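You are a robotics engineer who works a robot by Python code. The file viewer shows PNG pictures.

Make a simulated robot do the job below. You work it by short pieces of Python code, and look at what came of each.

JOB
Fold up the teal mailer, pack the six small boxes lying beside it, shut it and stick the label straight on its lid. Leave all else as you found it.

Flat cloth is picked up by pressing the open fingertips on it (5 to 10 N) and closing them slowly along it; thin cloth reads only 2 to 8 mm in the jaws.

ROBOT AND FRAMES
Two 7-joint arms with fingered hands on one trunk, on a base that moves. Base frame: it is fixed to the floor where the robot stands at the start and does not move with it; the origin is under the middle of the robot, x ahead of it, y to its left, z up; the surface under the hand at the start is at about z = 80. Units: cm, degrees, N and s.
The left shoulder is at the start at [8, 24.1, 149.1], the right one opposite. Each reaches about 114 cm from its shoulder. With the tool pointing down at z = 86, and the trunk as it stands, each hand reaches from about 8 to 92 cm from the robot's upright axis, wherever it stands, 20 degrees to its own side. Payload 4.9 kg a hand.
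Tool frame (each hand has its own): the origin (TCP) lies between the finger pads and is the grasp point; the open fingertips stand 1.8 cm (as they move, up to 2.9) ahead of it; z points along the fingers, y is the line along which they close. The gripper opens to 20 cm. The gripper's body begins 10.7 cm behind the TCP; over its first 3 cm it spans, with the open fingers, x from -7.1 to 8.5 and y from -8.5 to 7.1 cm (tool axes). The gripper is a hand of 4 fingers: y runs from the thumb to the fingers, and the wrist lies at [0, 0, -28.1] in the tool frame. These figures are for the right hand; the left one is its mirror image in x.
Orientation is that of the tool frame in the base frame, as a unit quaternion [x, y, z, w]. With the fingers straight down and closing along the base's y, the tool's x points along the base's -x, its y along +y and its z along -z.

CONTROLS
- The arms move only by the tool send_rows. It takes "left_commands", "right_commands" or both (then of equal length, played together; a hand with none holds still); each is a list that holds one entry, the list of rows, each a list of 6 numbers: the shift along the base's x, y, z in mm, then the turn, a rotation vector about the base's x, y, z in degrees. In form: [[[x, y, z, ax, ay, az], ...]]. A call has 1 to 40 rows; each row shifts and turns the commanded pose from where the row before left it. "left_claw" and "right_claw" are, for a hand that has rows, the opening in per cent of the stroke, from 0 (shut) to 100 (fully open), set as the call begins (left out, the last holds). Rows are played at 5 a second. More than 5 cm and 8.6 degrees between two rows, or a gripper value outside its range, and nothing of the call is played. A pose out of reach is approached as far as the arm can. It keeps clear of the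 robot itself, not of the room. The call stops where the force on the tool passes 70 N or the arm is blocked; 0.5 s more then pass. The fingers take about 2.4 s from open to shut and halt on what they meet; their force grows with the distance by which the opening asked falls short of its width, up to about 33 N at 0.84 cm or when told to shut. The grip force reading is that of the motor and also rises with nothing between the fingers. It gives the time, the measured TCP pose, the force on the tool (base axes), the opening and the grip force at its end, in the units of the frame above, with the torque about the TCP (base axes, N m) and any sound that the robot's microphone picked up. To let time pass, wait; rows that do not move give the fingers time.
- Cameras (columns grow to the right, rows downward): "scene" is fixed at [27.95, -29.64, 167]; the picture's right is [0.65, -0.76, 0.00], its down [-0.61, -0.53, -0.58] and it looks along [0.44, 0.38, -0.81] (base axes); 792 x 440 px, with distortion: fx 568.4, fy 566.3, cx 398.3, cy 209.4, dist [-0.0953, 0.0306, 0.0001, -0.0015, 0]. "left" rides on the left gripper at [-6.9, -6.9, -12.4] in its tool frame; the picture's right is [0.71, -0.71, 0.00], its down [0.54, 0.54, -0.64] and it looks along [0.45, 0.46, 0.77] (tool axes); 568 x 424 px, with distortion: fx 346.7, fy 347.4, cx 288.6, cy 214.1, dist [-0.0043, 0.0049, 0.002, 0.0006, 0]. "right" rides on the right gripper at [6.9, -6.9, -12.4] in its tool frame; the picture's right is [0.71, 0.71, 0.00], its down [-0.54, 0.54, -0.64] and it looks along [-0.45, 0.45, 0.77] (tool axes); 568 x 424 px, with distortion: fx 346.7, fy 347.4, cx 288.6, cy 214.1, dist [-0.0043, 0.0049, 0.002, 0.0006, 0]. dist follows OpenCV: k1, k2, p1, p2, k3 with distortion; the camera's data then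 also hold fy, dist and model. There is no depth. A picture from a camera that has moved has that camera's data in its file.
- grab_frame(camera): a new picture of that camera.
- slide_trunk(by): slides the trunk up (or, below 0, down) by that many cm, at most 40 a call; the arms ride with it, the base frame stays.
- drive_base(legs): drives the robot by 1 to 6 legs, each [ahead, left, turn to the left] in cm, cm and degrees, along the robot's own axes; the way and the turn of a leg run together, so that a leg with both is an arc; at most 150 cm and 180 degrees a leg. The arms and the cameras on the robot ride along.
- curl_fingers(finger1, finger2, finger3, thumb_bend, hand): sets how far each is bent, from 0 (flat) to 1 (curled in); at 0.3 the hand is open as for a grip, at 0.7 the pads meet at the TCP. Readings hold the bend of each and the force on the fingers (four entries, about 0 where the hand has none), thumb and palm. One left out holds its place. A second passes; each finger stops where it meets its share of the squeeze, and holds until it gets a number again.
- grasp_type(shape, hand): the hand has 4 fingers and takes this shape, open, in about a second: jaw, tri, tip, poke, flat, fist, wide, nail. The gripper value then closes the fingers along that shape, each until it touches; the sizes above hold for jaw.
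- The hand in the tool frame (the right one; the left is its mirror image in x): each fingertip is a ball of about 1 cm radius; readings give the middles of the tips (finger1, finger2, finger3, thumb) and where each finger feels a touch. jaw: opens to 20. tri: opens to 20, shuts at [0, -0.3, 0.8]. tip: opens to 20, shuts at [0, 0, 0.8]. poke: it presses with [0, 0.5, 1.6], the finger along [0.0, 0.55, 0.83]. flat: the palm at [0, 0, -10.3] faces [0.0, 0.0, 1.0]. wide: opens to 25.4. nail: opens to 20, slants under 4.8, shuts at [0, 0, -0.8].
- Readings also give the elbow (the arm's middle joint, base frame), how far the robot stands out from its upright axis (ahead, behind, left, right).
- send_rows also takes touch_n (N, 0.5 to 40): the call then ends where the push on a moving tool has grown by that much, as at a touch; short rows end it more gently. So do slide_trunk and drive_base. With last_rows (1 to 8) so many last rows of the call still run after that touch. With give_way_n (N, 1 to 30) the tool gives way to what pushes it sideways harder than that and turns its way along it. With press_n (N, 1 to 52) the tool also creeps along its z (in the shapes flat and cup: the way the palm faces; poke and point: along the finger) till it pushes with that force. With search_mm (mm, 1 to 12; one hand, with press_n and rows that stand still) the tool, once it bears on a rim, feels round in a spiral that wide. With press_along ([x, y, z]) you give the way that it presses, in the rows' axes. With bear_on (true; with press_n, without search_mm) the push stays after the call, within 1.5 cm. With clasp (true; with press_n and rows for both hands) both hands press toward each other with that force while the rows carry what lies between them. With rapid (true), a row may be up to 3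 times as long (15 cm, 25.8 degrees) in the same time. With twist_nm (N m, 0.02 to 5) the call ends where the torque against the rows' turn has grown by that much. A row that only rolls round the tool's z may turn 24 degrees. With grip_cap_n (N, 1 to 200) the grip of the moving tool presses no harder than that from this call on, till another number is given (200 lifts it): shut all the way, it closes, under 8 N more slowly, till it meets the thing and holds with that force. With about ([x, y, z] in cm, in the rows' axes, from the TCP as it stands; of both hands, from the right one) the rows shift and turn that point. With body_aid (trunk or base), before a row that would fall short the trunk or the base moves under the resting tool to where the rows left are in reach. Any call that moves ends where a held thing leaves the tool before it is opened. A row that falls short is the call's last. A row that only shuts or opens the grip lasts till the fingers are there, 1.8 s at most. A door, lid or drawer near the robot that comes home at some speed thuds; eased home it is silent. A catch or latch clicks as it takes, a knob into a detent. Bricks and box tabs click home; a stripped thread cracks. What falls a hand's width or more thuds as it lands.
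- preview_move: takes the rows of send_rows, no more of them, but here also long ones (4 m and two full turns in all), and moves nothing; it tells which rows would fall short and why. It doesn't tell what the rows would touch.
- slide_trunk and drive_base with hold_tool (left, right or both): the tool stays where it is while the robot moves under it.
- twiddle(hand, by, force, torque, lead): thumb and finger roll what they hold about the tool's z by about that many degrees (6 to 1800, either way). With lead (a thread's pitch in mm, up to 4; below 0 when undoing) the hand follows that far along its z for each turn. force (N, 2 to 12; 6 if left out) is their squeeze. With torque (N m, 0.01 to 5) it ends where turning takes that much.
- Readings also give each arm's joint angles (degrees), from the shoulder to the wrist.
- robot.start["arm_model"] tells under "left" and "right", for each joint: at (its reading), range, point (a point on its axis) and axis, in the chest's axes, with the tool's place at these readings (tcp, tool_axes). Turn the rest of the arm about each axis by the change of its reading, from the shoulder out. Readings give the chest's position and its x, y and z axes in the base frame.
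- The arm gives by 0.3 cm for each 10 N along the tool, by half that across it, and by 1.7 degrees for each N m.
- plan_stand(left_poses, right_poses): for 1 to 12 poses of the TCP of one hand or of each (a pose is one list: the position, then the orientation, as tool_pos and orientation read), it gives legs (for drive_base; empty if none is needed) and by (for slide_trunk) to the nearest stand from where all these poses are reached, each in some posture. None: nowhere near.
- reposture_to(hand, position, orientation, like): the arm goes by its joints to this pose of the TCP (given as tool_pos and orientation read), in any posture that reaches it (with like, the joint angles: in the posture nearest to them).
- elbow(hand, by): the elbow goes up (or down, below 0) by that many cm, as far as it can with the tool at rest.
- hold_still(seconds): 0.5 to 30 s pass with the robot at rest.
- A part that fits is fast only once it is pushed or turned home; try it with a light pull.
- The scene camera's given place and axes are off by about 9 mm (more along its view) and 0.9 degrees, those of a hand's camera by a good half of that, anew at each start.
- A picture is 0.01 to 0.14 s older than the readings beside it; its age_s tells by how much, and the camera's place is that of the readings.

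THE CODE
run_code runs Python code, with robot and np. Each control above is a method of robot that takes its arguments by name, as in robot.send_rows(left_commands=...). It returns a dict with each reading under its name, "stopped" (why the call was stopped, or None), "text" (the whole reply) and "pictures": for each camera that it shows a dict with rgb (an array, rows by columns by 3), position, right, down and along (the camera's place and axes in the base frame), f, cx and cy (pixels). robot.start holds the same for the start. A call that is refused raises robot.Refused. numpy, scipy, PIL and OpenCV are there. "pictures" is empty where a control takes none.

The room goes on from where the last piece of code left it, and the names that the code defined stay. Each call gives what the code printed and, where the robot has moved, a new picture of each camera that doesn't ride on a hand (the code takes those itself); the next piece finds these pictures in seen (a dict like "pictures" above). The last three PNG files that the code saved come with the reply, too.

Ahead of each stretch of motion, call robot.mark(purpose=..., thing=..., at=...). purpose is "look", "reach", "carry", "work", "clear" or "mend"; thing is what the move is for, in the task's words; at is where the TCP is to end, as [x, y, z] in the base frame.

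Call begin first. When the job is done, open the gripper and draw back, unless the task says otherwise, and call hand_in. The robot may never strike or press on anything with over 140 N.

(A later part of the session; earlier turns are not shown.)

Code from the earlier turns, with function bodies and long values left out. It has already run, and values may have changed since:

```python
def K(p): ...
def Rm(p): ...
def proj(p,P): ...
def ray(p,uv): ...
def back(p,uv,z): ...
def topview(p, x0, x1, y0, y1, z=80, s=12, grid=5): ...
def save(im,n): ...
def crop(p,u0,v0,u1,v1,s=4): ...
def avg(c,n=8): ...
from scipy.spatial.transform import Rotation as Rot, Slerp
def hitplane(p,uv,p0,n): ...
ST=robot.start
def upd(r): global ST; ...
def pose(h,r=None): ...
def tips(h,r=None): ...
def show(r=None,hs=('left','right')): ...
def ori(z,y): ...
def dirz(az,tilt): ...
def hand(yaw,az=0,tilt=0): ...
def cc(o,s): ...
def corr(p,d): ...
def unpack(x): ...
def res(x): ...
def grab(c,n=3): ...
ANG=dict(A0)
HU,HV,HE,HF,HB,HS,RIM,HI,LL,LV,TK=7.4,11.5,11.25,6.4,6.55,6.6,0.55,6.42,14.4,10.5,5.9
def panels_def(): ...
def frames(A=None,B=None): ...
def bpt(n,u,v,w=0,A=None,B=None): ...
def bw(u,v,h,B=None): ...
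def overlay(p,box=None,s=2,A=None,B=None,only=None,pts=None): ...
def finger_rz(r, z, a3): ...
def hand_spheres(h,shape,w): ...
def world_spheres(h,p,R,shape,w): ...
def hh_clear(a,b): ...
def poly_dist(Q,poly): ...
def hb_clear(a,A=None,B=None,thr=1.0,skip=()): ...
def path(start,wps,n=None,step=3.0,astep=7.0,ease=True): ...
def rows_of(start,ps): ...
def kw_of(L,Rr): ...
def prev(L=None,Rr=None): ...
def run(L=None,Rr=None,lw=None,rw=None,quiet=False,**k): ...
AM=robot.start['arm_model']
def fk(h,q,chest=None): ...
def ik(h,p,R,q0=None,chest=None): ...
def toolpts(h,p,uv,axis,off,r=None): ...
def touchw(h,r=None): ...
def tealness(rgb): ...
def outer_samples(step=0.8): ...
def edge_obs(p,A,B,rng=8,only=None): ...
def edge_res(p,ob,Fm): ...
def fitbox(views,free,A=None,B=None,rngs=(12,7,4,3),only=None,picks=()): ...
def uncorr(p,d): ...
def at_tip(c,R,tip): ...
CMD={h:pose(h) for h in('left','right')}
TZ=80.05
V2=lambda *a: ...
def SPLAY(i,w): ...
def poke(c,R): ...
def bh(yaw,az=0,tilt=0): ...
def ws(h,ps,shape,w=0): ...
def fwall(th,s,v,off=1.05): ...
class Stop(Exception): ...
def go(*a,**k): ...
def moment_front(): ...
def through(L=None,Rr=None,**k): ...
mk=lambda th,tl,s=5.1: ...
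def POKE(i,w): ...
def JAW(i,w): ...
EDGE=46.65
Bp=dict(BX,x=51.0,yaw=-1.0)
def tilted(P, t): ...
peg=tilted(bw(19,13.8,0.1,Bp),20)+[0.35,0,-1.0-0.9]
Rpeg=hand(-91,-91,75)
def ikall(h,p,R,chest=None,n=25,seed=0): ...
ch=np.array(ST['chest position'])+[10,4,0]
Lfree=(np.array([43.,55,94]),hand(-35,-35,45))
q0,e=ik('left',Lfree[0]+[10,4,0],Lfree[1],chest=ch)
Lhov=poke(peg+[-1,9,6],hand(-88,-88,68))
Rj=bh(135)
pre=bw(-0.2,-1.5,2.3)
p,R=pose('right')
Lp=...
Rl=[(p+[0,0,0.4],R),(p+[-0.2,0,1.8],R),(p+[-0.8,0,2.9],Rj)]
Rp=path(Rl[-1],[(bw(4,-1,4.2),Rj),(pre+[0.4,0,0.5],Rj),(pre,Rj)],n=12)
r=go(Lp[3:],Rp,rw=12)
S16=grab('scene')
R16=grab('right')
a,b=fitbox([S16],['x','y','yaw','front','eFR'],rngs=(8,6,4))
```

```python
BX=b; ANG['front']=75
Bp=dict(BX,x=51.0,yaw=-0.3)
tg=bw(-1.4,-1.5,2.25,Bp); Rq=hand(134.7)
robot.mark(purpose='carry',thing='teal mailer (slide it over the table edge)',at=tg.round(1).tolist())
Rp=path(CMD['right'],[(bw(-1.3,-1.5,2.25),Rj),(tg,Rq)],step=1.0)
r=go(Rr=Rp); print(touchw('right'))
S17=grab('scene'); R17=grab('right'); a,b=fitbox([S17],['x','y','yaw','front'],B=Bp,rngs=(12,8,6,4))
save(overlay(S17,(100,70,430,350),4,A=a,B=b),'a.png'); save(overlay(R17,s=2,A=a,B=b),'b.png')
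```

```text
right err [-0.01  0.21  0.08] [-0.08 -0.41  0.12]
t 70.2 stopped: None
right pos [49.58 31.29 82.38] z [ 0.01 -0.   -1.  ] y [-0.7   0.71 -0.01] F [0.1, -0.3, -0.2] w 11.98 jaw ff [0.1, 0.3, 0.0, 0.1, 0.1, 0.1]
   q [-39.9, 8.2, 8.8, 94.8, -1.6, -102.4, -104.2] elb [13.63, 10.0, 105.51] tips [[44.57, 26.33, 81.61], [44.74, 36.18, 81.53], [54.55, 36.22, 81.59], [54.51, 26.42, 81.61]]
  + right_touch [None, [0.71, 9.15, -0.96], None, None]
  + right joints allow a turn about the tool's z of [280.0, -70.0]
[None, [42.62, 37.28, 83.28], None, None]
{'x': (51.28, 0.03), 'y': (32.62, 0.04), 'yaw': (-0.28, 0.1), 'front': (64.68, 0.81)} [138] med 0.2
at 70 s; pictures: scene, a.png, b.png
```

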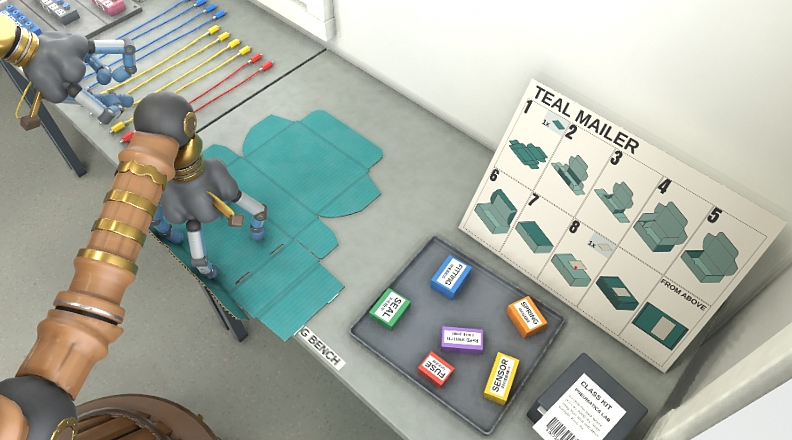

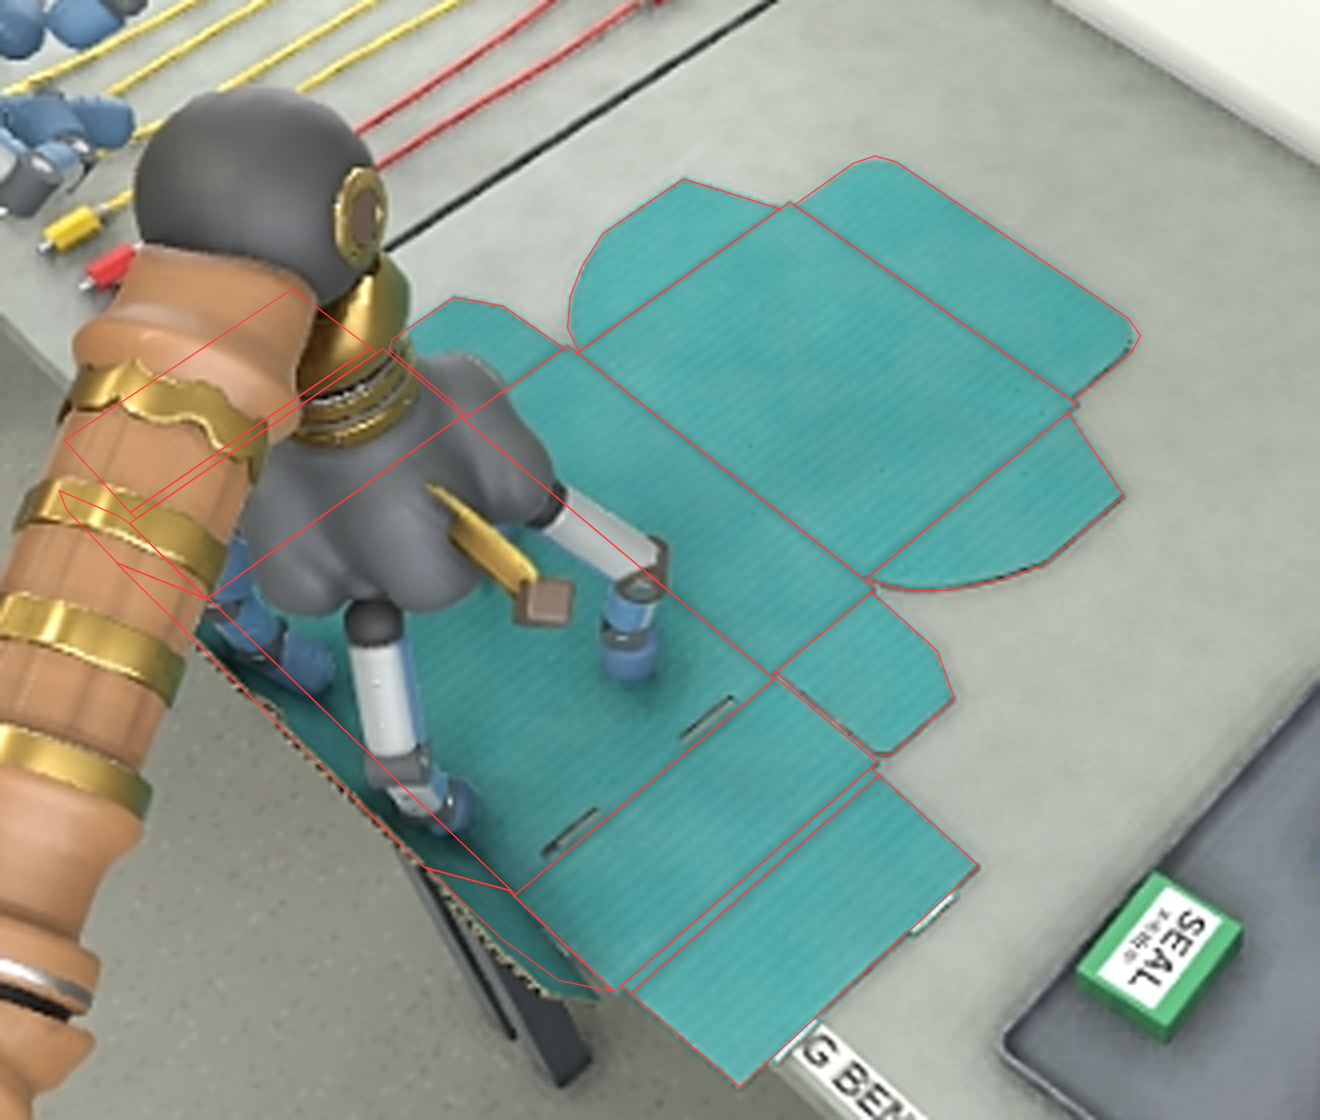

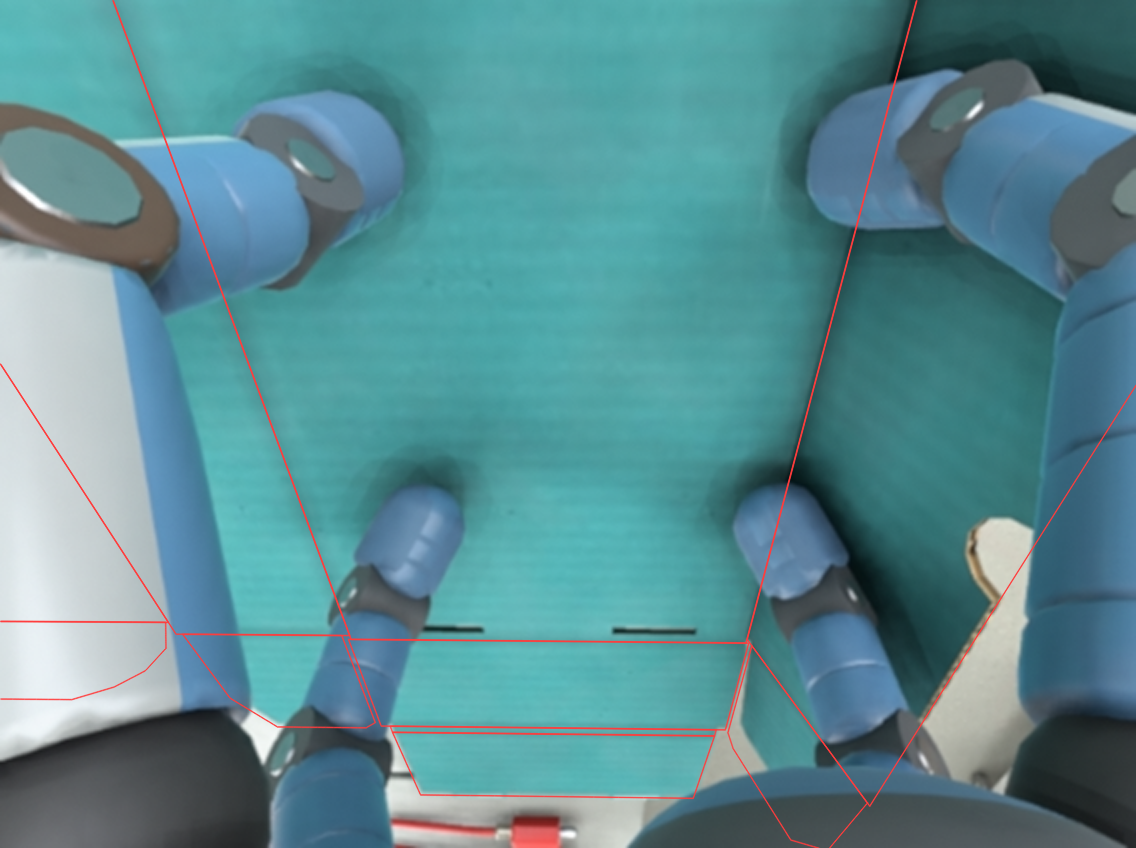

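```python
BX=b
robot.mark(purpose='reach',thing='lid of the teal mailer',at=[63.6,63.2,95.1])
r=upd(robot.drive_base(legs=[[10,4,0]],hold_tool='right')); show(r); print(r['robot x, y, heading'])
CMD={h:pose(h) for h in('left','right')}
peg=tilted(bw(19,13.8,0.1),20)+[0.35,0,-1.9]; Rpeg=hand(-90,-90,75)
mkL=lambda:path(CMD['left'],[poke([67.5,59,91.5],hand(-60,-60,58)),poke(peg+[0,4.5,0.5],Rpeg),poke(peg,Rpeg)],step=3)
prev(mkL())
```

```text
t 73.0 stopped: None
left pos [63.42 63.25 95.  ] z [ 0.54 -0.2  -0.82] y [ 0.77 -0.28  0.58] F [0.2, -0.1, 0.0] w 0.0 poke ff [0.0, 0.0, 0.1, 0.1, 0.0, 0.0]
   q [-79.6, -52.5, 58.9, 125.6, 32.1, -57.4, 18.8] elb [12.4, 90.25, 120.21] tips [[60.18, 60.73, 98.23], [63.98, 63.03, 100.12], [62.59, 67.22, 98.16], [63.88, 63.11, 94.38]]
right pos [49.47 31.31 82.37] z [ 0.01 -0.   -1.  ] y [-0.71  0.71 -0.01] F [-0.1, -0.4, -0.7] w 11.99 jaw ff [0.0, 0.1, 0.0, 0.0, 0.1, 0.0]
   q [-41.4, -5.3, 6.0, 109.8, 0.2, -104.0, -99.6] elb [15.57, 7.34, 104.4] tips [[44.48, 26.33, 81.61], [44.52, 36.23, 81.47], [54.42, 36.26, 81.57], [54.42, 26.45, 81.61]]
[7.24, 31.95, -0.2]
every row is in reach
left fingertips at the last pose, as now bent (base frame): [[65.9, 50.9, 87.5], [69.3, 49.9, 90.8], [72.7, 50.9, 87.5], [69.3, 46.3, 86.3]]
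at 73 s; pictures: scene
```

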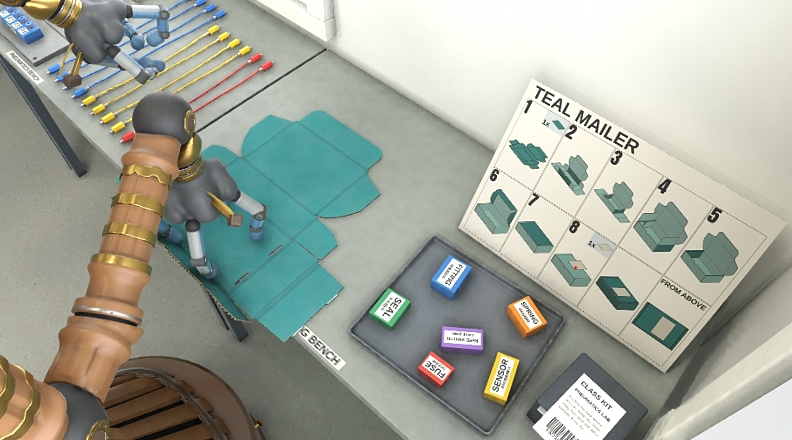

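```python
_frames0=frames
def frames(A=None,B=None):
    B=B or BX; Fm=_frames0(A,B); t=B.get('tip',0)
    if t:
        Rt=Rot.from_euler('y',-t,degrees=True).as_matrix(); o=np.array([EDGE,0,TZ])
        Fm={n:(Rt@R,Rt@(p-o)+o) for n,(R,p) in Fm.items()}
    return Fm
def JAW(i,w):
    r=w/2+1; a=np.interp(r,[1,4,7,11],[52,46,28,2]) if i!=3 else np.interp(r,[1,4,7,11],[38,30,14,2]); return finger_rz(r,0.8,a)
S18=grab('scene'); a,b=fitbox([S18],['x','y','yaw','front'],A=dict(ANG,front=66),rngs=(8,6,4)); BX=dict(b,tip=0)
peg=tilted(bw(19,13.8,0.1),20)+[0.35,0,-1.9]
Lp=path(CMD['left'],[poke([67.5,59,91.5],hand(-60,-60,58)),poke(peg+[0,4.8,0.6],Rpeg)],step=3)
p,R=pose('right'); p0=np.array([p[0],p[1],82.15]); R0_=hand(134.7)
def tipped(t): return (tilted(p0,t),Rot.from_euler('y',-t,degrees=True)*R0_)
for q in Lp[-5:]: print(hb_clear(ws('left',q,POKE),B=dict(BX,tip=20),thr=1.5))
print(hb_clear(ws('left',poke(peg,Rpeg),POKE),B=dict(BX,tip=20),A=dict(ANG,back=-2.5,lid=-1.5),thr=1.5))
robot.mark(purpose='reach',thing='lid of the teal mailer',at=Lp[-1][0].round(1).tolist())
r=go(Lp,[(p0,R0_)]); print(touchw('right'))
robot.mark(purpose='work',thing='teal mailer (tip it on the table edge)',at=tipped(20)[0].round(1).tolist())
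r=go(Rr=[tipped(t) for t in(0,0,1,3,6,10,14,17.5,19.5,20)],press_n=10,bear_on=True); print(touchw('right'))
S19=grab('scene'); L19=grab('left')
a,b=fitbox([S19,L19],['x','y','yaw','tip','back'],B=dict(BX,tip=20),A=dict(ANG,back=-3,lid=-1.5,front=65),rngs=(14,10,6,4))
save(overlay(S19,(100,30,430,350),4,A=a,B=b),'a.png'); save(overlay(L19,s=2,A=a,B=b),'b.png')
```

```text
{'x': (51.09, 0.03), 'y': (32.62, 0.04), 'yaw': (-0.22, 0.1), 'front': (64.49, 0.81)} [139] med 0.19
{}
{}
{}
{}
{}
{'dustL:f3.1': 1.26, 'dustL:f3.2': 1.29, 'dustL:f4.1': 1.32, 'dustL:f4.2': 0.16, 'eBL:f1.1': 0.31, 'eBL:f1.2': 0.41, 'table:cam': 1.43}
left err [ 0.04 -0.17 -0.25] [-0.3   0.09 -0.07]
right err [ 0.08 -0.04  0.09] [-0.21 -0.09  0.07]
t 82.0 stopped: None
left pos [69.08 51.75 86.84] z [-0.   -0.97 -0.25] y [ 0.   -0.25  0.97] F [-0.3, 0.8, 0.6] w 0.0 poke ff [0.0, 0.0, 0.0, 0.1, 0.1, 0.0]
   q [29.8, 20.3, -10.8, 55.5, 73.7, -105.4, -110.0] elb [32.4, 64.82, 108.71] tips [[65.62, 55.51, 87.89], [69.07, 54.59, 91.14], [72.54, 55.41, 87.88], [69.11, 50.99, 86.68]]
right pos [49.55 31.27 82.24] z [ 0. -0. -1.] y [-0.7   0.71 -0.  ] F [0.6, 0.2, 3.4] w 12.02 jaw ff [2.4, 0.0, 1.3, 0.0, 0.0, 0.0]
   q [-41.3, -5.1, 6.1, 109.4, 0.4, -104.2, -99.5] elb [15.64, 7.7, 104.44] tips [[44.53, 26.32, 81.51], [44.62, 36.21, 81.36], [54.52, 36.2, 81.41], [54.47, 26.39, 81.46]]
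  + right_touch [[7.05, 0.13, 1.98], None, [-7.09, 0.23, 2.02], None]
  + left joints allow a turn about the tool's z of [60.0, -280.0]
  + right joints allow a turn about the tool's z of [270.0, -70.0]
[[44.46, 26.39, 80.27], None, [54.42, 36.42, 80.21], None]
right err [-0.17  0.12 -0.04] [-0.07  0.43  0.14]
t 84.5 stopped: None
right pos [48.41 31.43 82.95] z [ 0.33 -0.   -0.94] y [-0.66  0.71 -0.24] F [-0.9, -2.6, 15.1] w 12.03 jaw ff [8.6, 3.5, 2.9, 0.0, 0.0, 0.0]
   q [-45.8, -15.4, 0.6, 117.5, -13.5, -88.2, -91.0] elb [9.82, 2.14, 104.86] tips [[44.18, 26.44, 80.57], [44.09, 36.31, 80.52], [53.5, 36.49, 83.75], [53.33, 26.56, 83.84]]
  + right_still pressing with 10
  + right_touch [[7.03, 0.23, 1.89], [0.34, 7.03, 1.86], [-7.17, 0.18, 1.99], None]
  + right joints allow a turn about the tool's z of [260.0, -90.0]
[[44.19, 26.63, 79.45], [44.13, 36.17, 79.45], [53.75, 36.61, 82.73], None]
{'x': (51.03, 0.03), 'y': (32.72, 0.04), 'yaw': (-0.18, 0.08), 'tip': (17.91, 0.15), 'back': (1.43, 0.3)} [145, 46] med 0.32
at 85 s; pictures: scene, a.png, b.png
```

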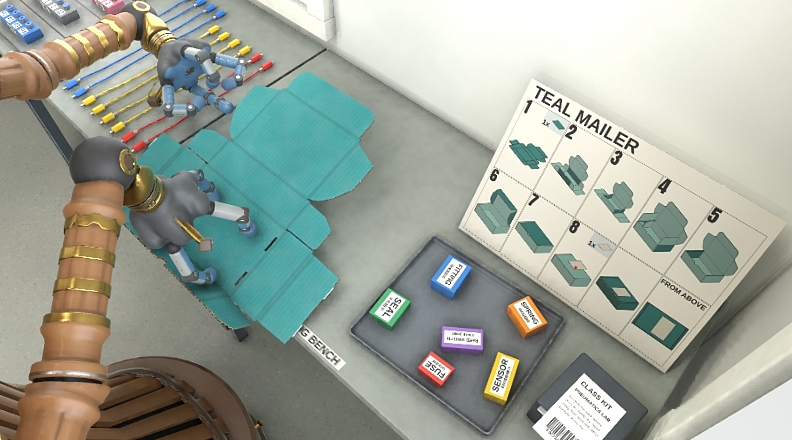

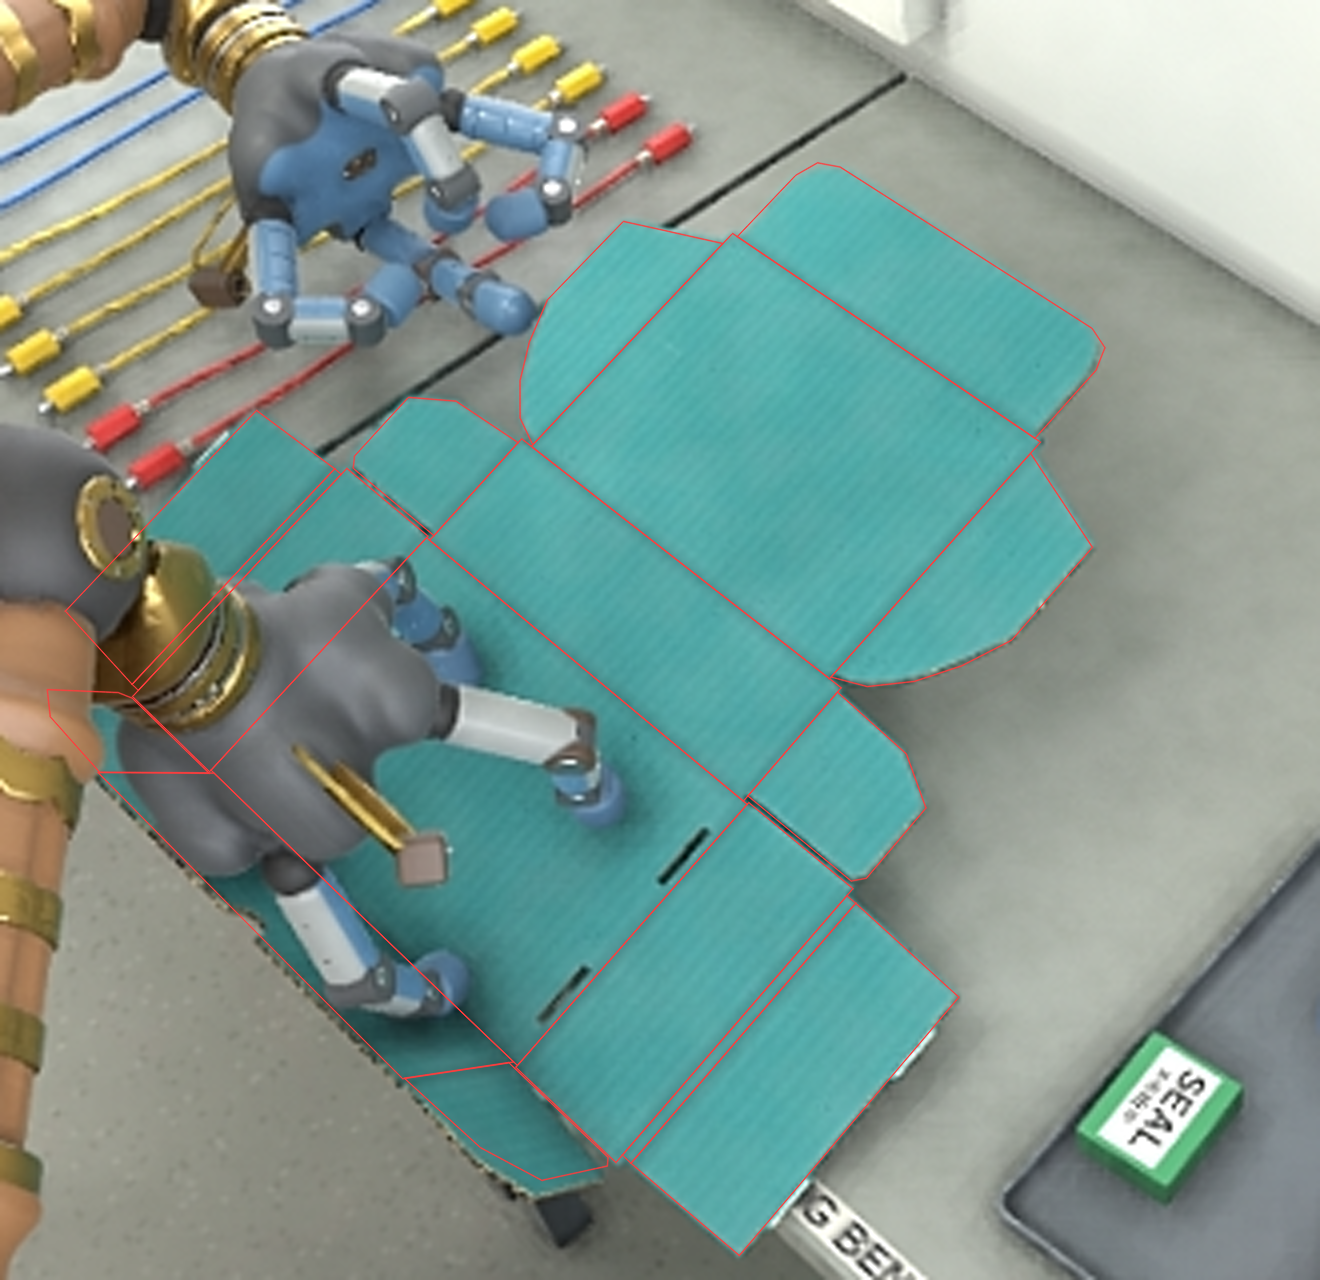

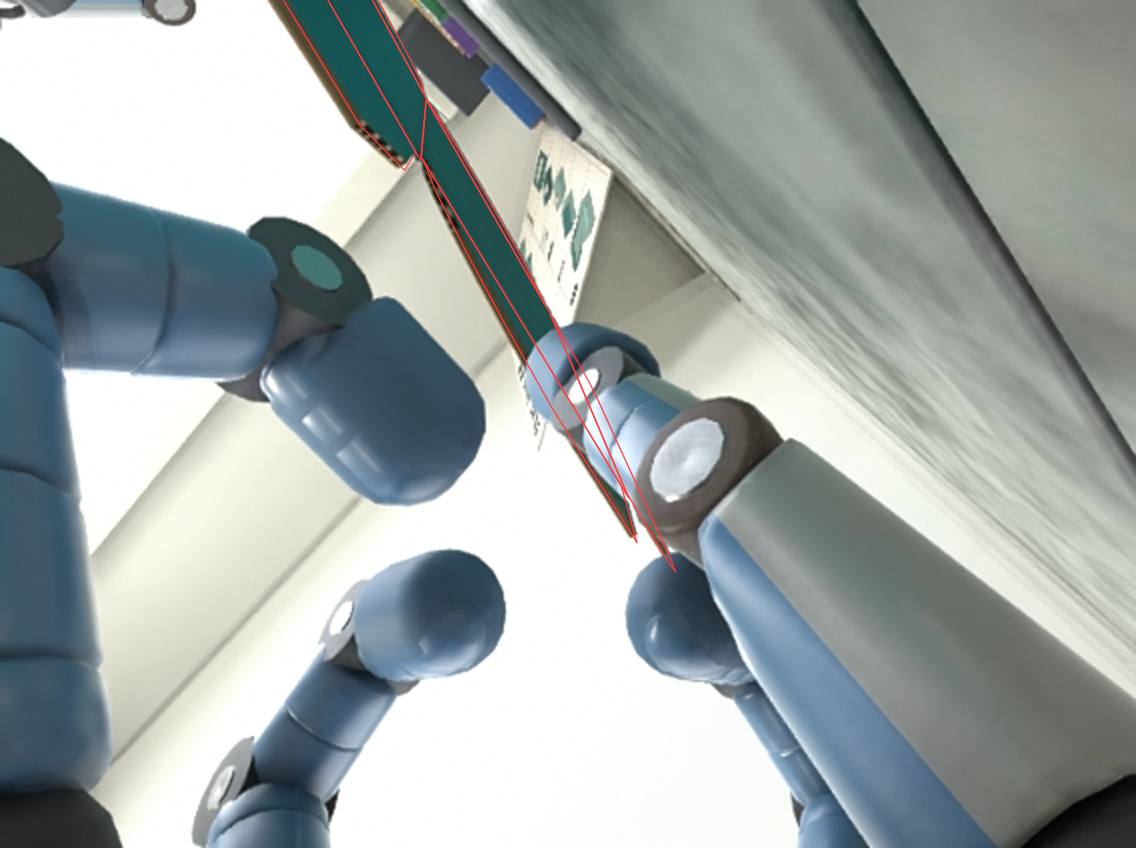

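```python
print(bpt('dustL',19.8,13.8,A=a,B=b))
def pegR(pitch,roll,az=-90): return Rot.from_euler('y',-roll,degrees=True)*hand(az,az,90-pitch)
def pegpos(psi,rho,v): return bw(HU+rho*np.cos(np.radians(psi)),v,0.1+rho*np.sin(np.radians(psi)))
BX=dict(b,tip=0)
peg=np.array([69.95,46.45,86.2])
Lp=path(CMD['left'],[poke(peg+[-0.2,2.6,0],Rpeg),poke(peg,Rpeg)],step=1.3)
for q in Lp: print(hb_clear(ws('left',q,POKE),A=a,B=b,thr=1.4))
arc=[poke(pegpos(ps_,12.85,13.75),pegR(pt,rl)) for ps_,pt,rl in((32,14,1),(40,12,3),(49,10,6),(58,8,10),(67,6,14),(75,5,17),(80,4,19),(82,4,20))]
for q,ps_ in zip(arc,(32,40,49,58,67,75,80,82)):
    A=dict(ANG,back=ps_-6,lid=12,dustL=15); print(ps_,hb_clear(ws('left',q,POKE),A=A,thr=1.4),hb_clear(ws('right',tipped(0),JAW,12),A=A,thr=1.5,skip=('f1.2','f2.2','f3.2','f4.2','f1.1','f2.1','f1.0','f2.0')),hh_clear(ws('left',q,POKE),ws('right',tipped(0),JAW,12))[0])
prev(Lp+arc)
```

```text
[69.62 46.45 87.74]
{'dustL:f4.2': 1.26}
{'dustL:f4.2': 0.74}
{'dustL:f4.2': 0.42, 'table:cam': 1.35}
{'dustL:f4.2': 0.42, 'eBL:f1.1': 1.24, 'eBL:f1.2': 1.34, 'table:cam': 1.35}
{'dustL:f4.2': 0.44, 'eBL:f1.1': 0.92, 'eBL:f1.2': 1.02, 'table:cam': 1.35}
{'dustL:f4.2': 0.44, 'eBL:f1.1': 0.76, 'eBL:f1.2': 0.86, 'table:cam': 1.35}
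32 {'dustL:f4.1': 1.14, 'dustL:f4.2': -0.31} {} 12.49
40 {'dustL:f2.2': 1.32, 'dustL:f4.1': 1.13, 'dustL:f4.2': -0.31} {} 12.07
49 {'dustL:f2.2': 1.16, 'dustL:f4.1': 1.1, 'dustL:f4.2': -0.31} {} 11.64
58 {'dustL:f2.1': 1.31, 'dustL:f2.2': 1.09, 'dustL:f4.1': 1.06, 'dustL:f4.2': -0.31} {} 11.29
67 {'dustL:f2.1': 0.94, 'dustL:f2.2': 0.92, 'dustL:f4.1': 1.01, 'dustL:f4.2': -0.31} {} 10.44
75 {'dustL:f2.1': 0.62, 'dustL:f2.2': 0.72, 'dustL:f4.1': 0.92, 'dustL:f4.2': -0.31} {} 9.71
80 {'dustL:f2.1': 0.5, 'dustL:f2.2': 0.6, 'dustL:f4.1': 0.87, 'dustL:f4.2': -0.31} {} 9.31
82 {'dustL:f2.1': 0.45, 'dustL:f2.2': 0.55, 'dustL:f4.1': 0.85, 'dustL:f4.2': -0.31} {} 9.16
every row is in reach
left fingertips at the last pose, as now bent (base frame): [[57.0, 51.1, 92.0], [59.1, 50.8, 96.3], [63.4, 51.1, 94.3], [60.3, 46.4, 92.9]]
at 85 s; pictures: scene
```

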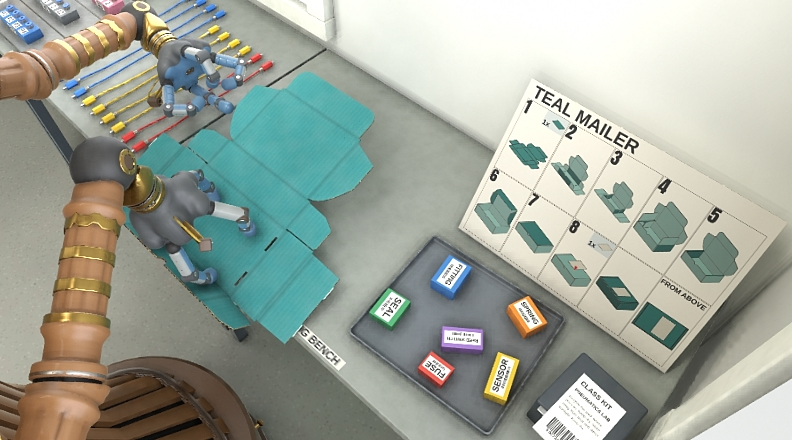

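```python
robot.mark(purpose='reach',thing='lid of the teal mailer',at=Lp[-1][0].round(1).tolist())
r=go(Lp)
robot.mark(purpose='work',thing='base of the teal mailer (hold down)',at=[49.5,31.3,81.8])
CMD['right']=tipped(19.5)
r=go(Rr=[tipped(t) for t in(18.5,16,13,10,7,4,1.5,0,-1,-1)],press_n=28,bear_on=True); print(touchw('right'),touchw('left'),r['left_wrist_force'],r['left_finger forces'])
S20=grab('scene'); L20=grab('left')
a,b=fitbox([S20,L20],['x','y','yaw','tip','back','lid','dustL'],A=dict(ANG,back=21,lid=10,dustL=13,front=65),rngs=(14,10,6,4))
save(overlay(S20,(100,30,430,350),4,A=a,B=b),'a.png'); save(overlay(L20,s=2,A=a,B=b),'b.png')
```

```text
left err [ 0.   -0.04 -0.03] [-0.05  0.23  0.11]
t 86.4 stopped: None
left pos [69.95 47.18 86.38] z [ 0.   -0.97 -0.26] y [ 0.   -0.26  0.97] F [-1.0, -0.4, -0.5] w 0.0 poke ff [0.0, 0.0, 0.0, 0.0, 0.0, 0.0]
   q [25.7, 19.2, -11.2, 56.5, 75.0, -101.1, -108.6] elb [32.42, 63.16, 108.31] tips [[66.48, 50.93, 87.46], [69.94, 50.0, 90.69], [73.4, 50.85, 87.43], [69.98, 46.42, 86.22]]
  + right_still pressing with 10
  + right_touch [[7.12, -0.07, 1.92], [0.4, 7.63, 1.45], [-7.06, -0.07, 1.97], None]
  + left joints allow a turn about the tool's z of [60.0, -280.0]
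right err [0.09 0.07 0.04] [ 0.02 -0.74  0.33]
t 88.9 stopped: None
right pos [49.6  31.38 82.14] z [-0.  0. -1.] y [-0.71  0.71  0.  ] F [-5.3, -2.0, 28.7] w 12.01 jaw ff [13.0, 0.1, 14.8, 0.1, 0.0, 0.0]
   q [-40.7, -4.5, 5.8, 108.7, 0.8, -104.4, -100.0] elb [15.85, 8.25, 104.25] tips [[44.56, 26.47, 81.33], [44.61, 36.36, 81.4], [54.42, 36.23, 81.32], [54.54, 26.52, 81.31]]
  + left_touch [None, None, None, [-0.38, 0.84, 0.67]]
  + right_still pressing with 28
  + right_touch [[7.25, -0.39, 2.05], None, [-6.94, -0.35, 1.97], None]
  + right joints allow a turn about the tool's z of [270.0, -70.0]
[[44.74, 25.98, 80.11], None, [54.74, 36.04, 80.15], None] [None, None, None, [69.6, 46.29, 87.04]] [0.7, 1.1, -3.8] [0.0, 0.0, 0.0, 0.1, 2.6, 0.0]
{'x': (50.95, 0.03), 'y': (32.59, 0.04), 'yaw': (-0.17, 0.11), 'tip': (1.08, 0.32), 'back': (25.21, 1.28), 'lid': (6.29, 1.43), 'dustL': (8.33, 0.66)} [136, 9] med 0.23
at 89 s; pictures: scene, a.png, b.png
```

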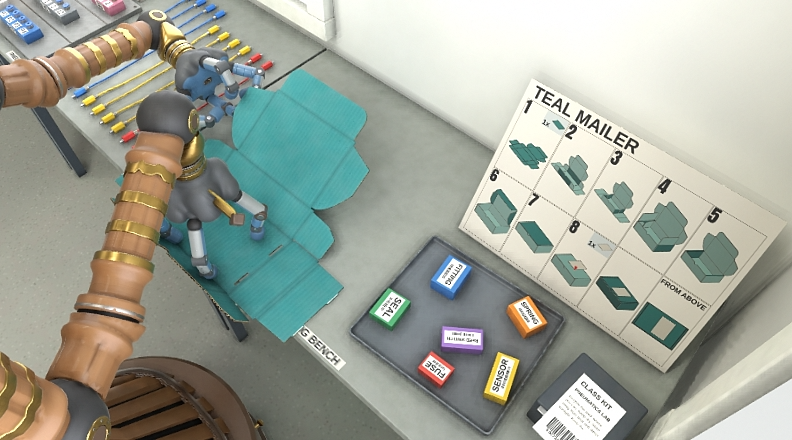

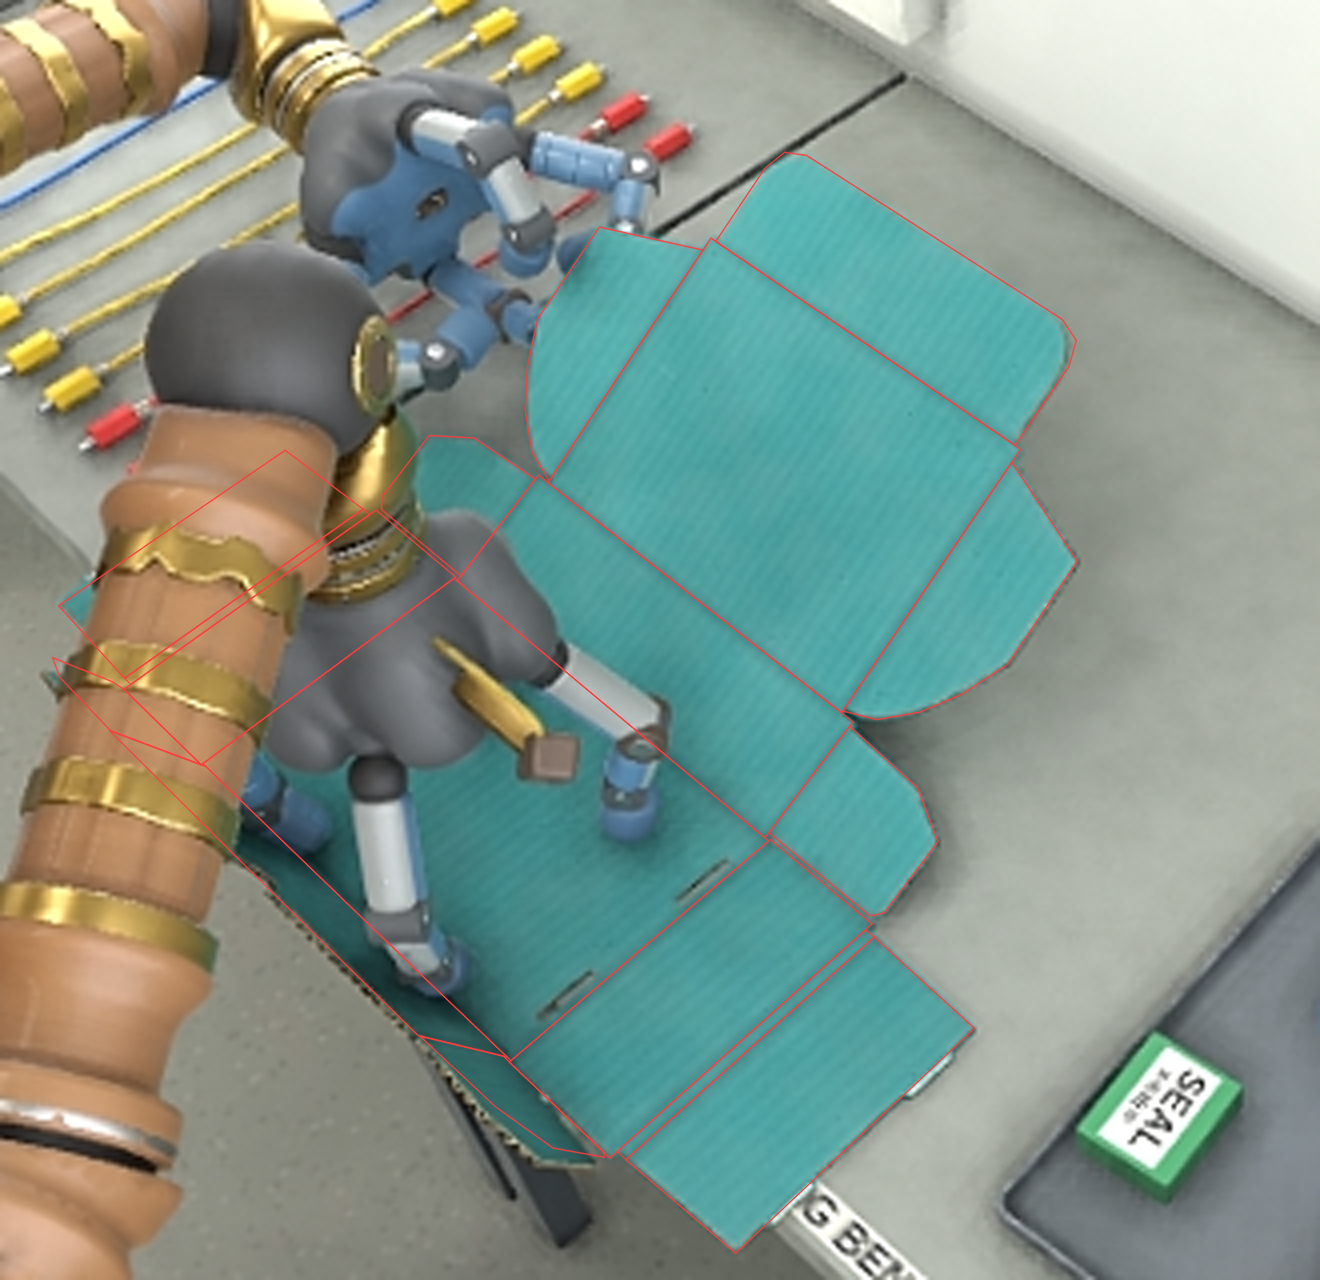

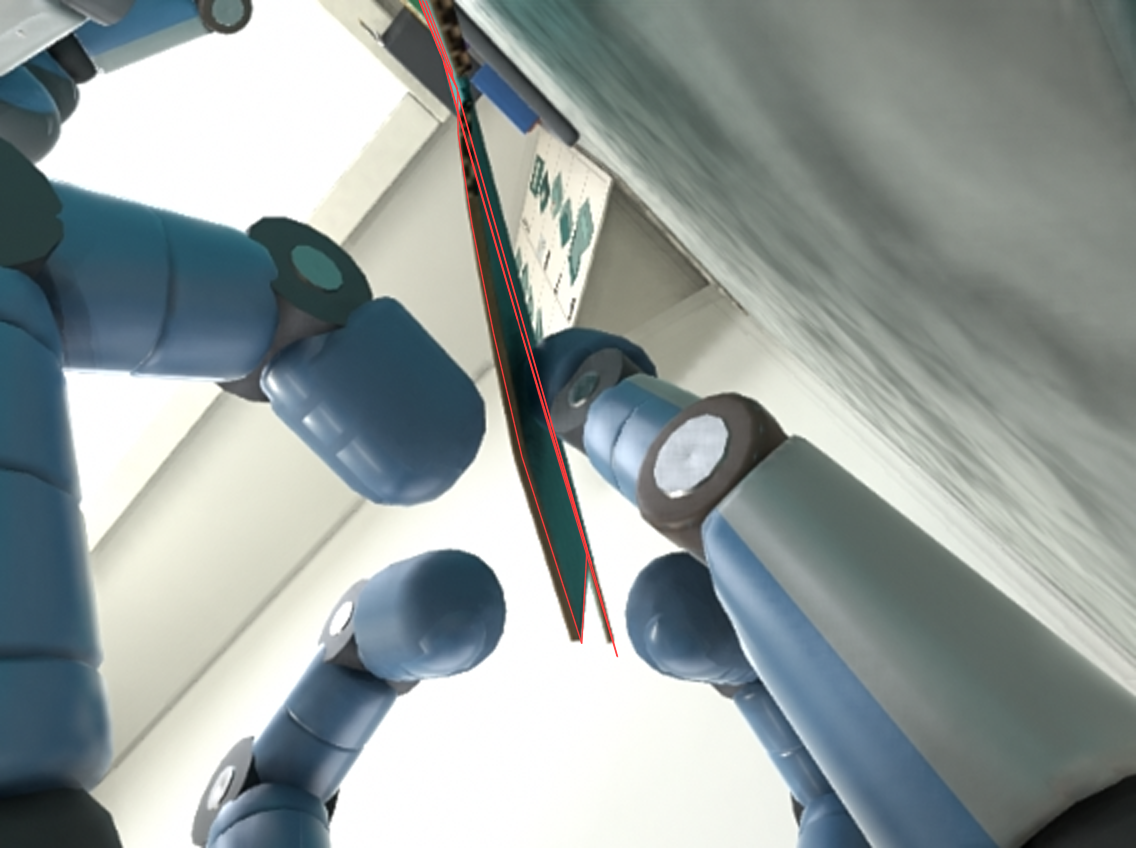

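```python
BX=dict(b,tip=0)
arc=[poke(pegpos(ps_,12.9,13.75),pegR(pt,rl)) for ps_,pt,rl in((32,14,1),(40,12,3),(49,10,6),(58,8,10),(67,6,14),(75,5,17),(82,4,19),(85,4,20))]
robot.mark(purpose='work',thing='back wall of the teal mailer',at=arc[-1][0].round(1).tolist())
r=go(L=arc); print(touchw('left'))
S21=grab('scene'); L21=grab('left')
a,b=fitbox([S21,L21],['x','y','yaw','back','lid','dustL'],A=dict(ANG,back=85,lid=6,dustL=8,front=65),rngs=(14,10,6,4))
save(overlay(S21,(100,0,430,350),4,A=a,B=b),'a.png'); save(overlay(L21,s=2,A=a,B=b),'b.png')
```

```text
left err [ 0.17 -0.05 -0.04] [-0.28  0.13 -0.09]
t 91.0 stopped: None
left pos [59.67 47.06 93.01] z [ 0.02 -1.   -0.06] y [-0.34 -0.06  0.94] F [1.8, 0.1, -0.2] w 0.0 poke ff [0.0, 0.0, 0.0, 0.0, 1.6, 0.0]
   q [29.9, 4.0, -6.8, 77.8, 83.5, -111.0, -120.1] elb [21.72, 59.08, 104.87] tips [[56.3, 50.95, 92.12], [58.4, 50.67, 96.46], [62.8, 50.86, 94.49], [59.69, 46.39, 93.02]]
  + left_touch [None, None, None, [-0.86, 0.27, 0.85]]
  + right_still pressing with 28
  + right_touch [[7.08, -0.37, 1.87], None, [-6.98, -0.28, 1.95], None]
  + left joints allow a turn about the tool's z of [50.0, -290.0]
[None, None, None, [58.79, 46.19, 92.92]]
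{'x': (51.06, 0.04), 'y': (32.63, 0.04), 'yaw': (-0.24, 0.06), 'back': (85.67, 0.46), 'lid': (5.41, 0.51), 'dustL': (8.0, 0.26)} [97, 44] med 0.15
at 91 s; pictures: scene, a.png, b.png
```

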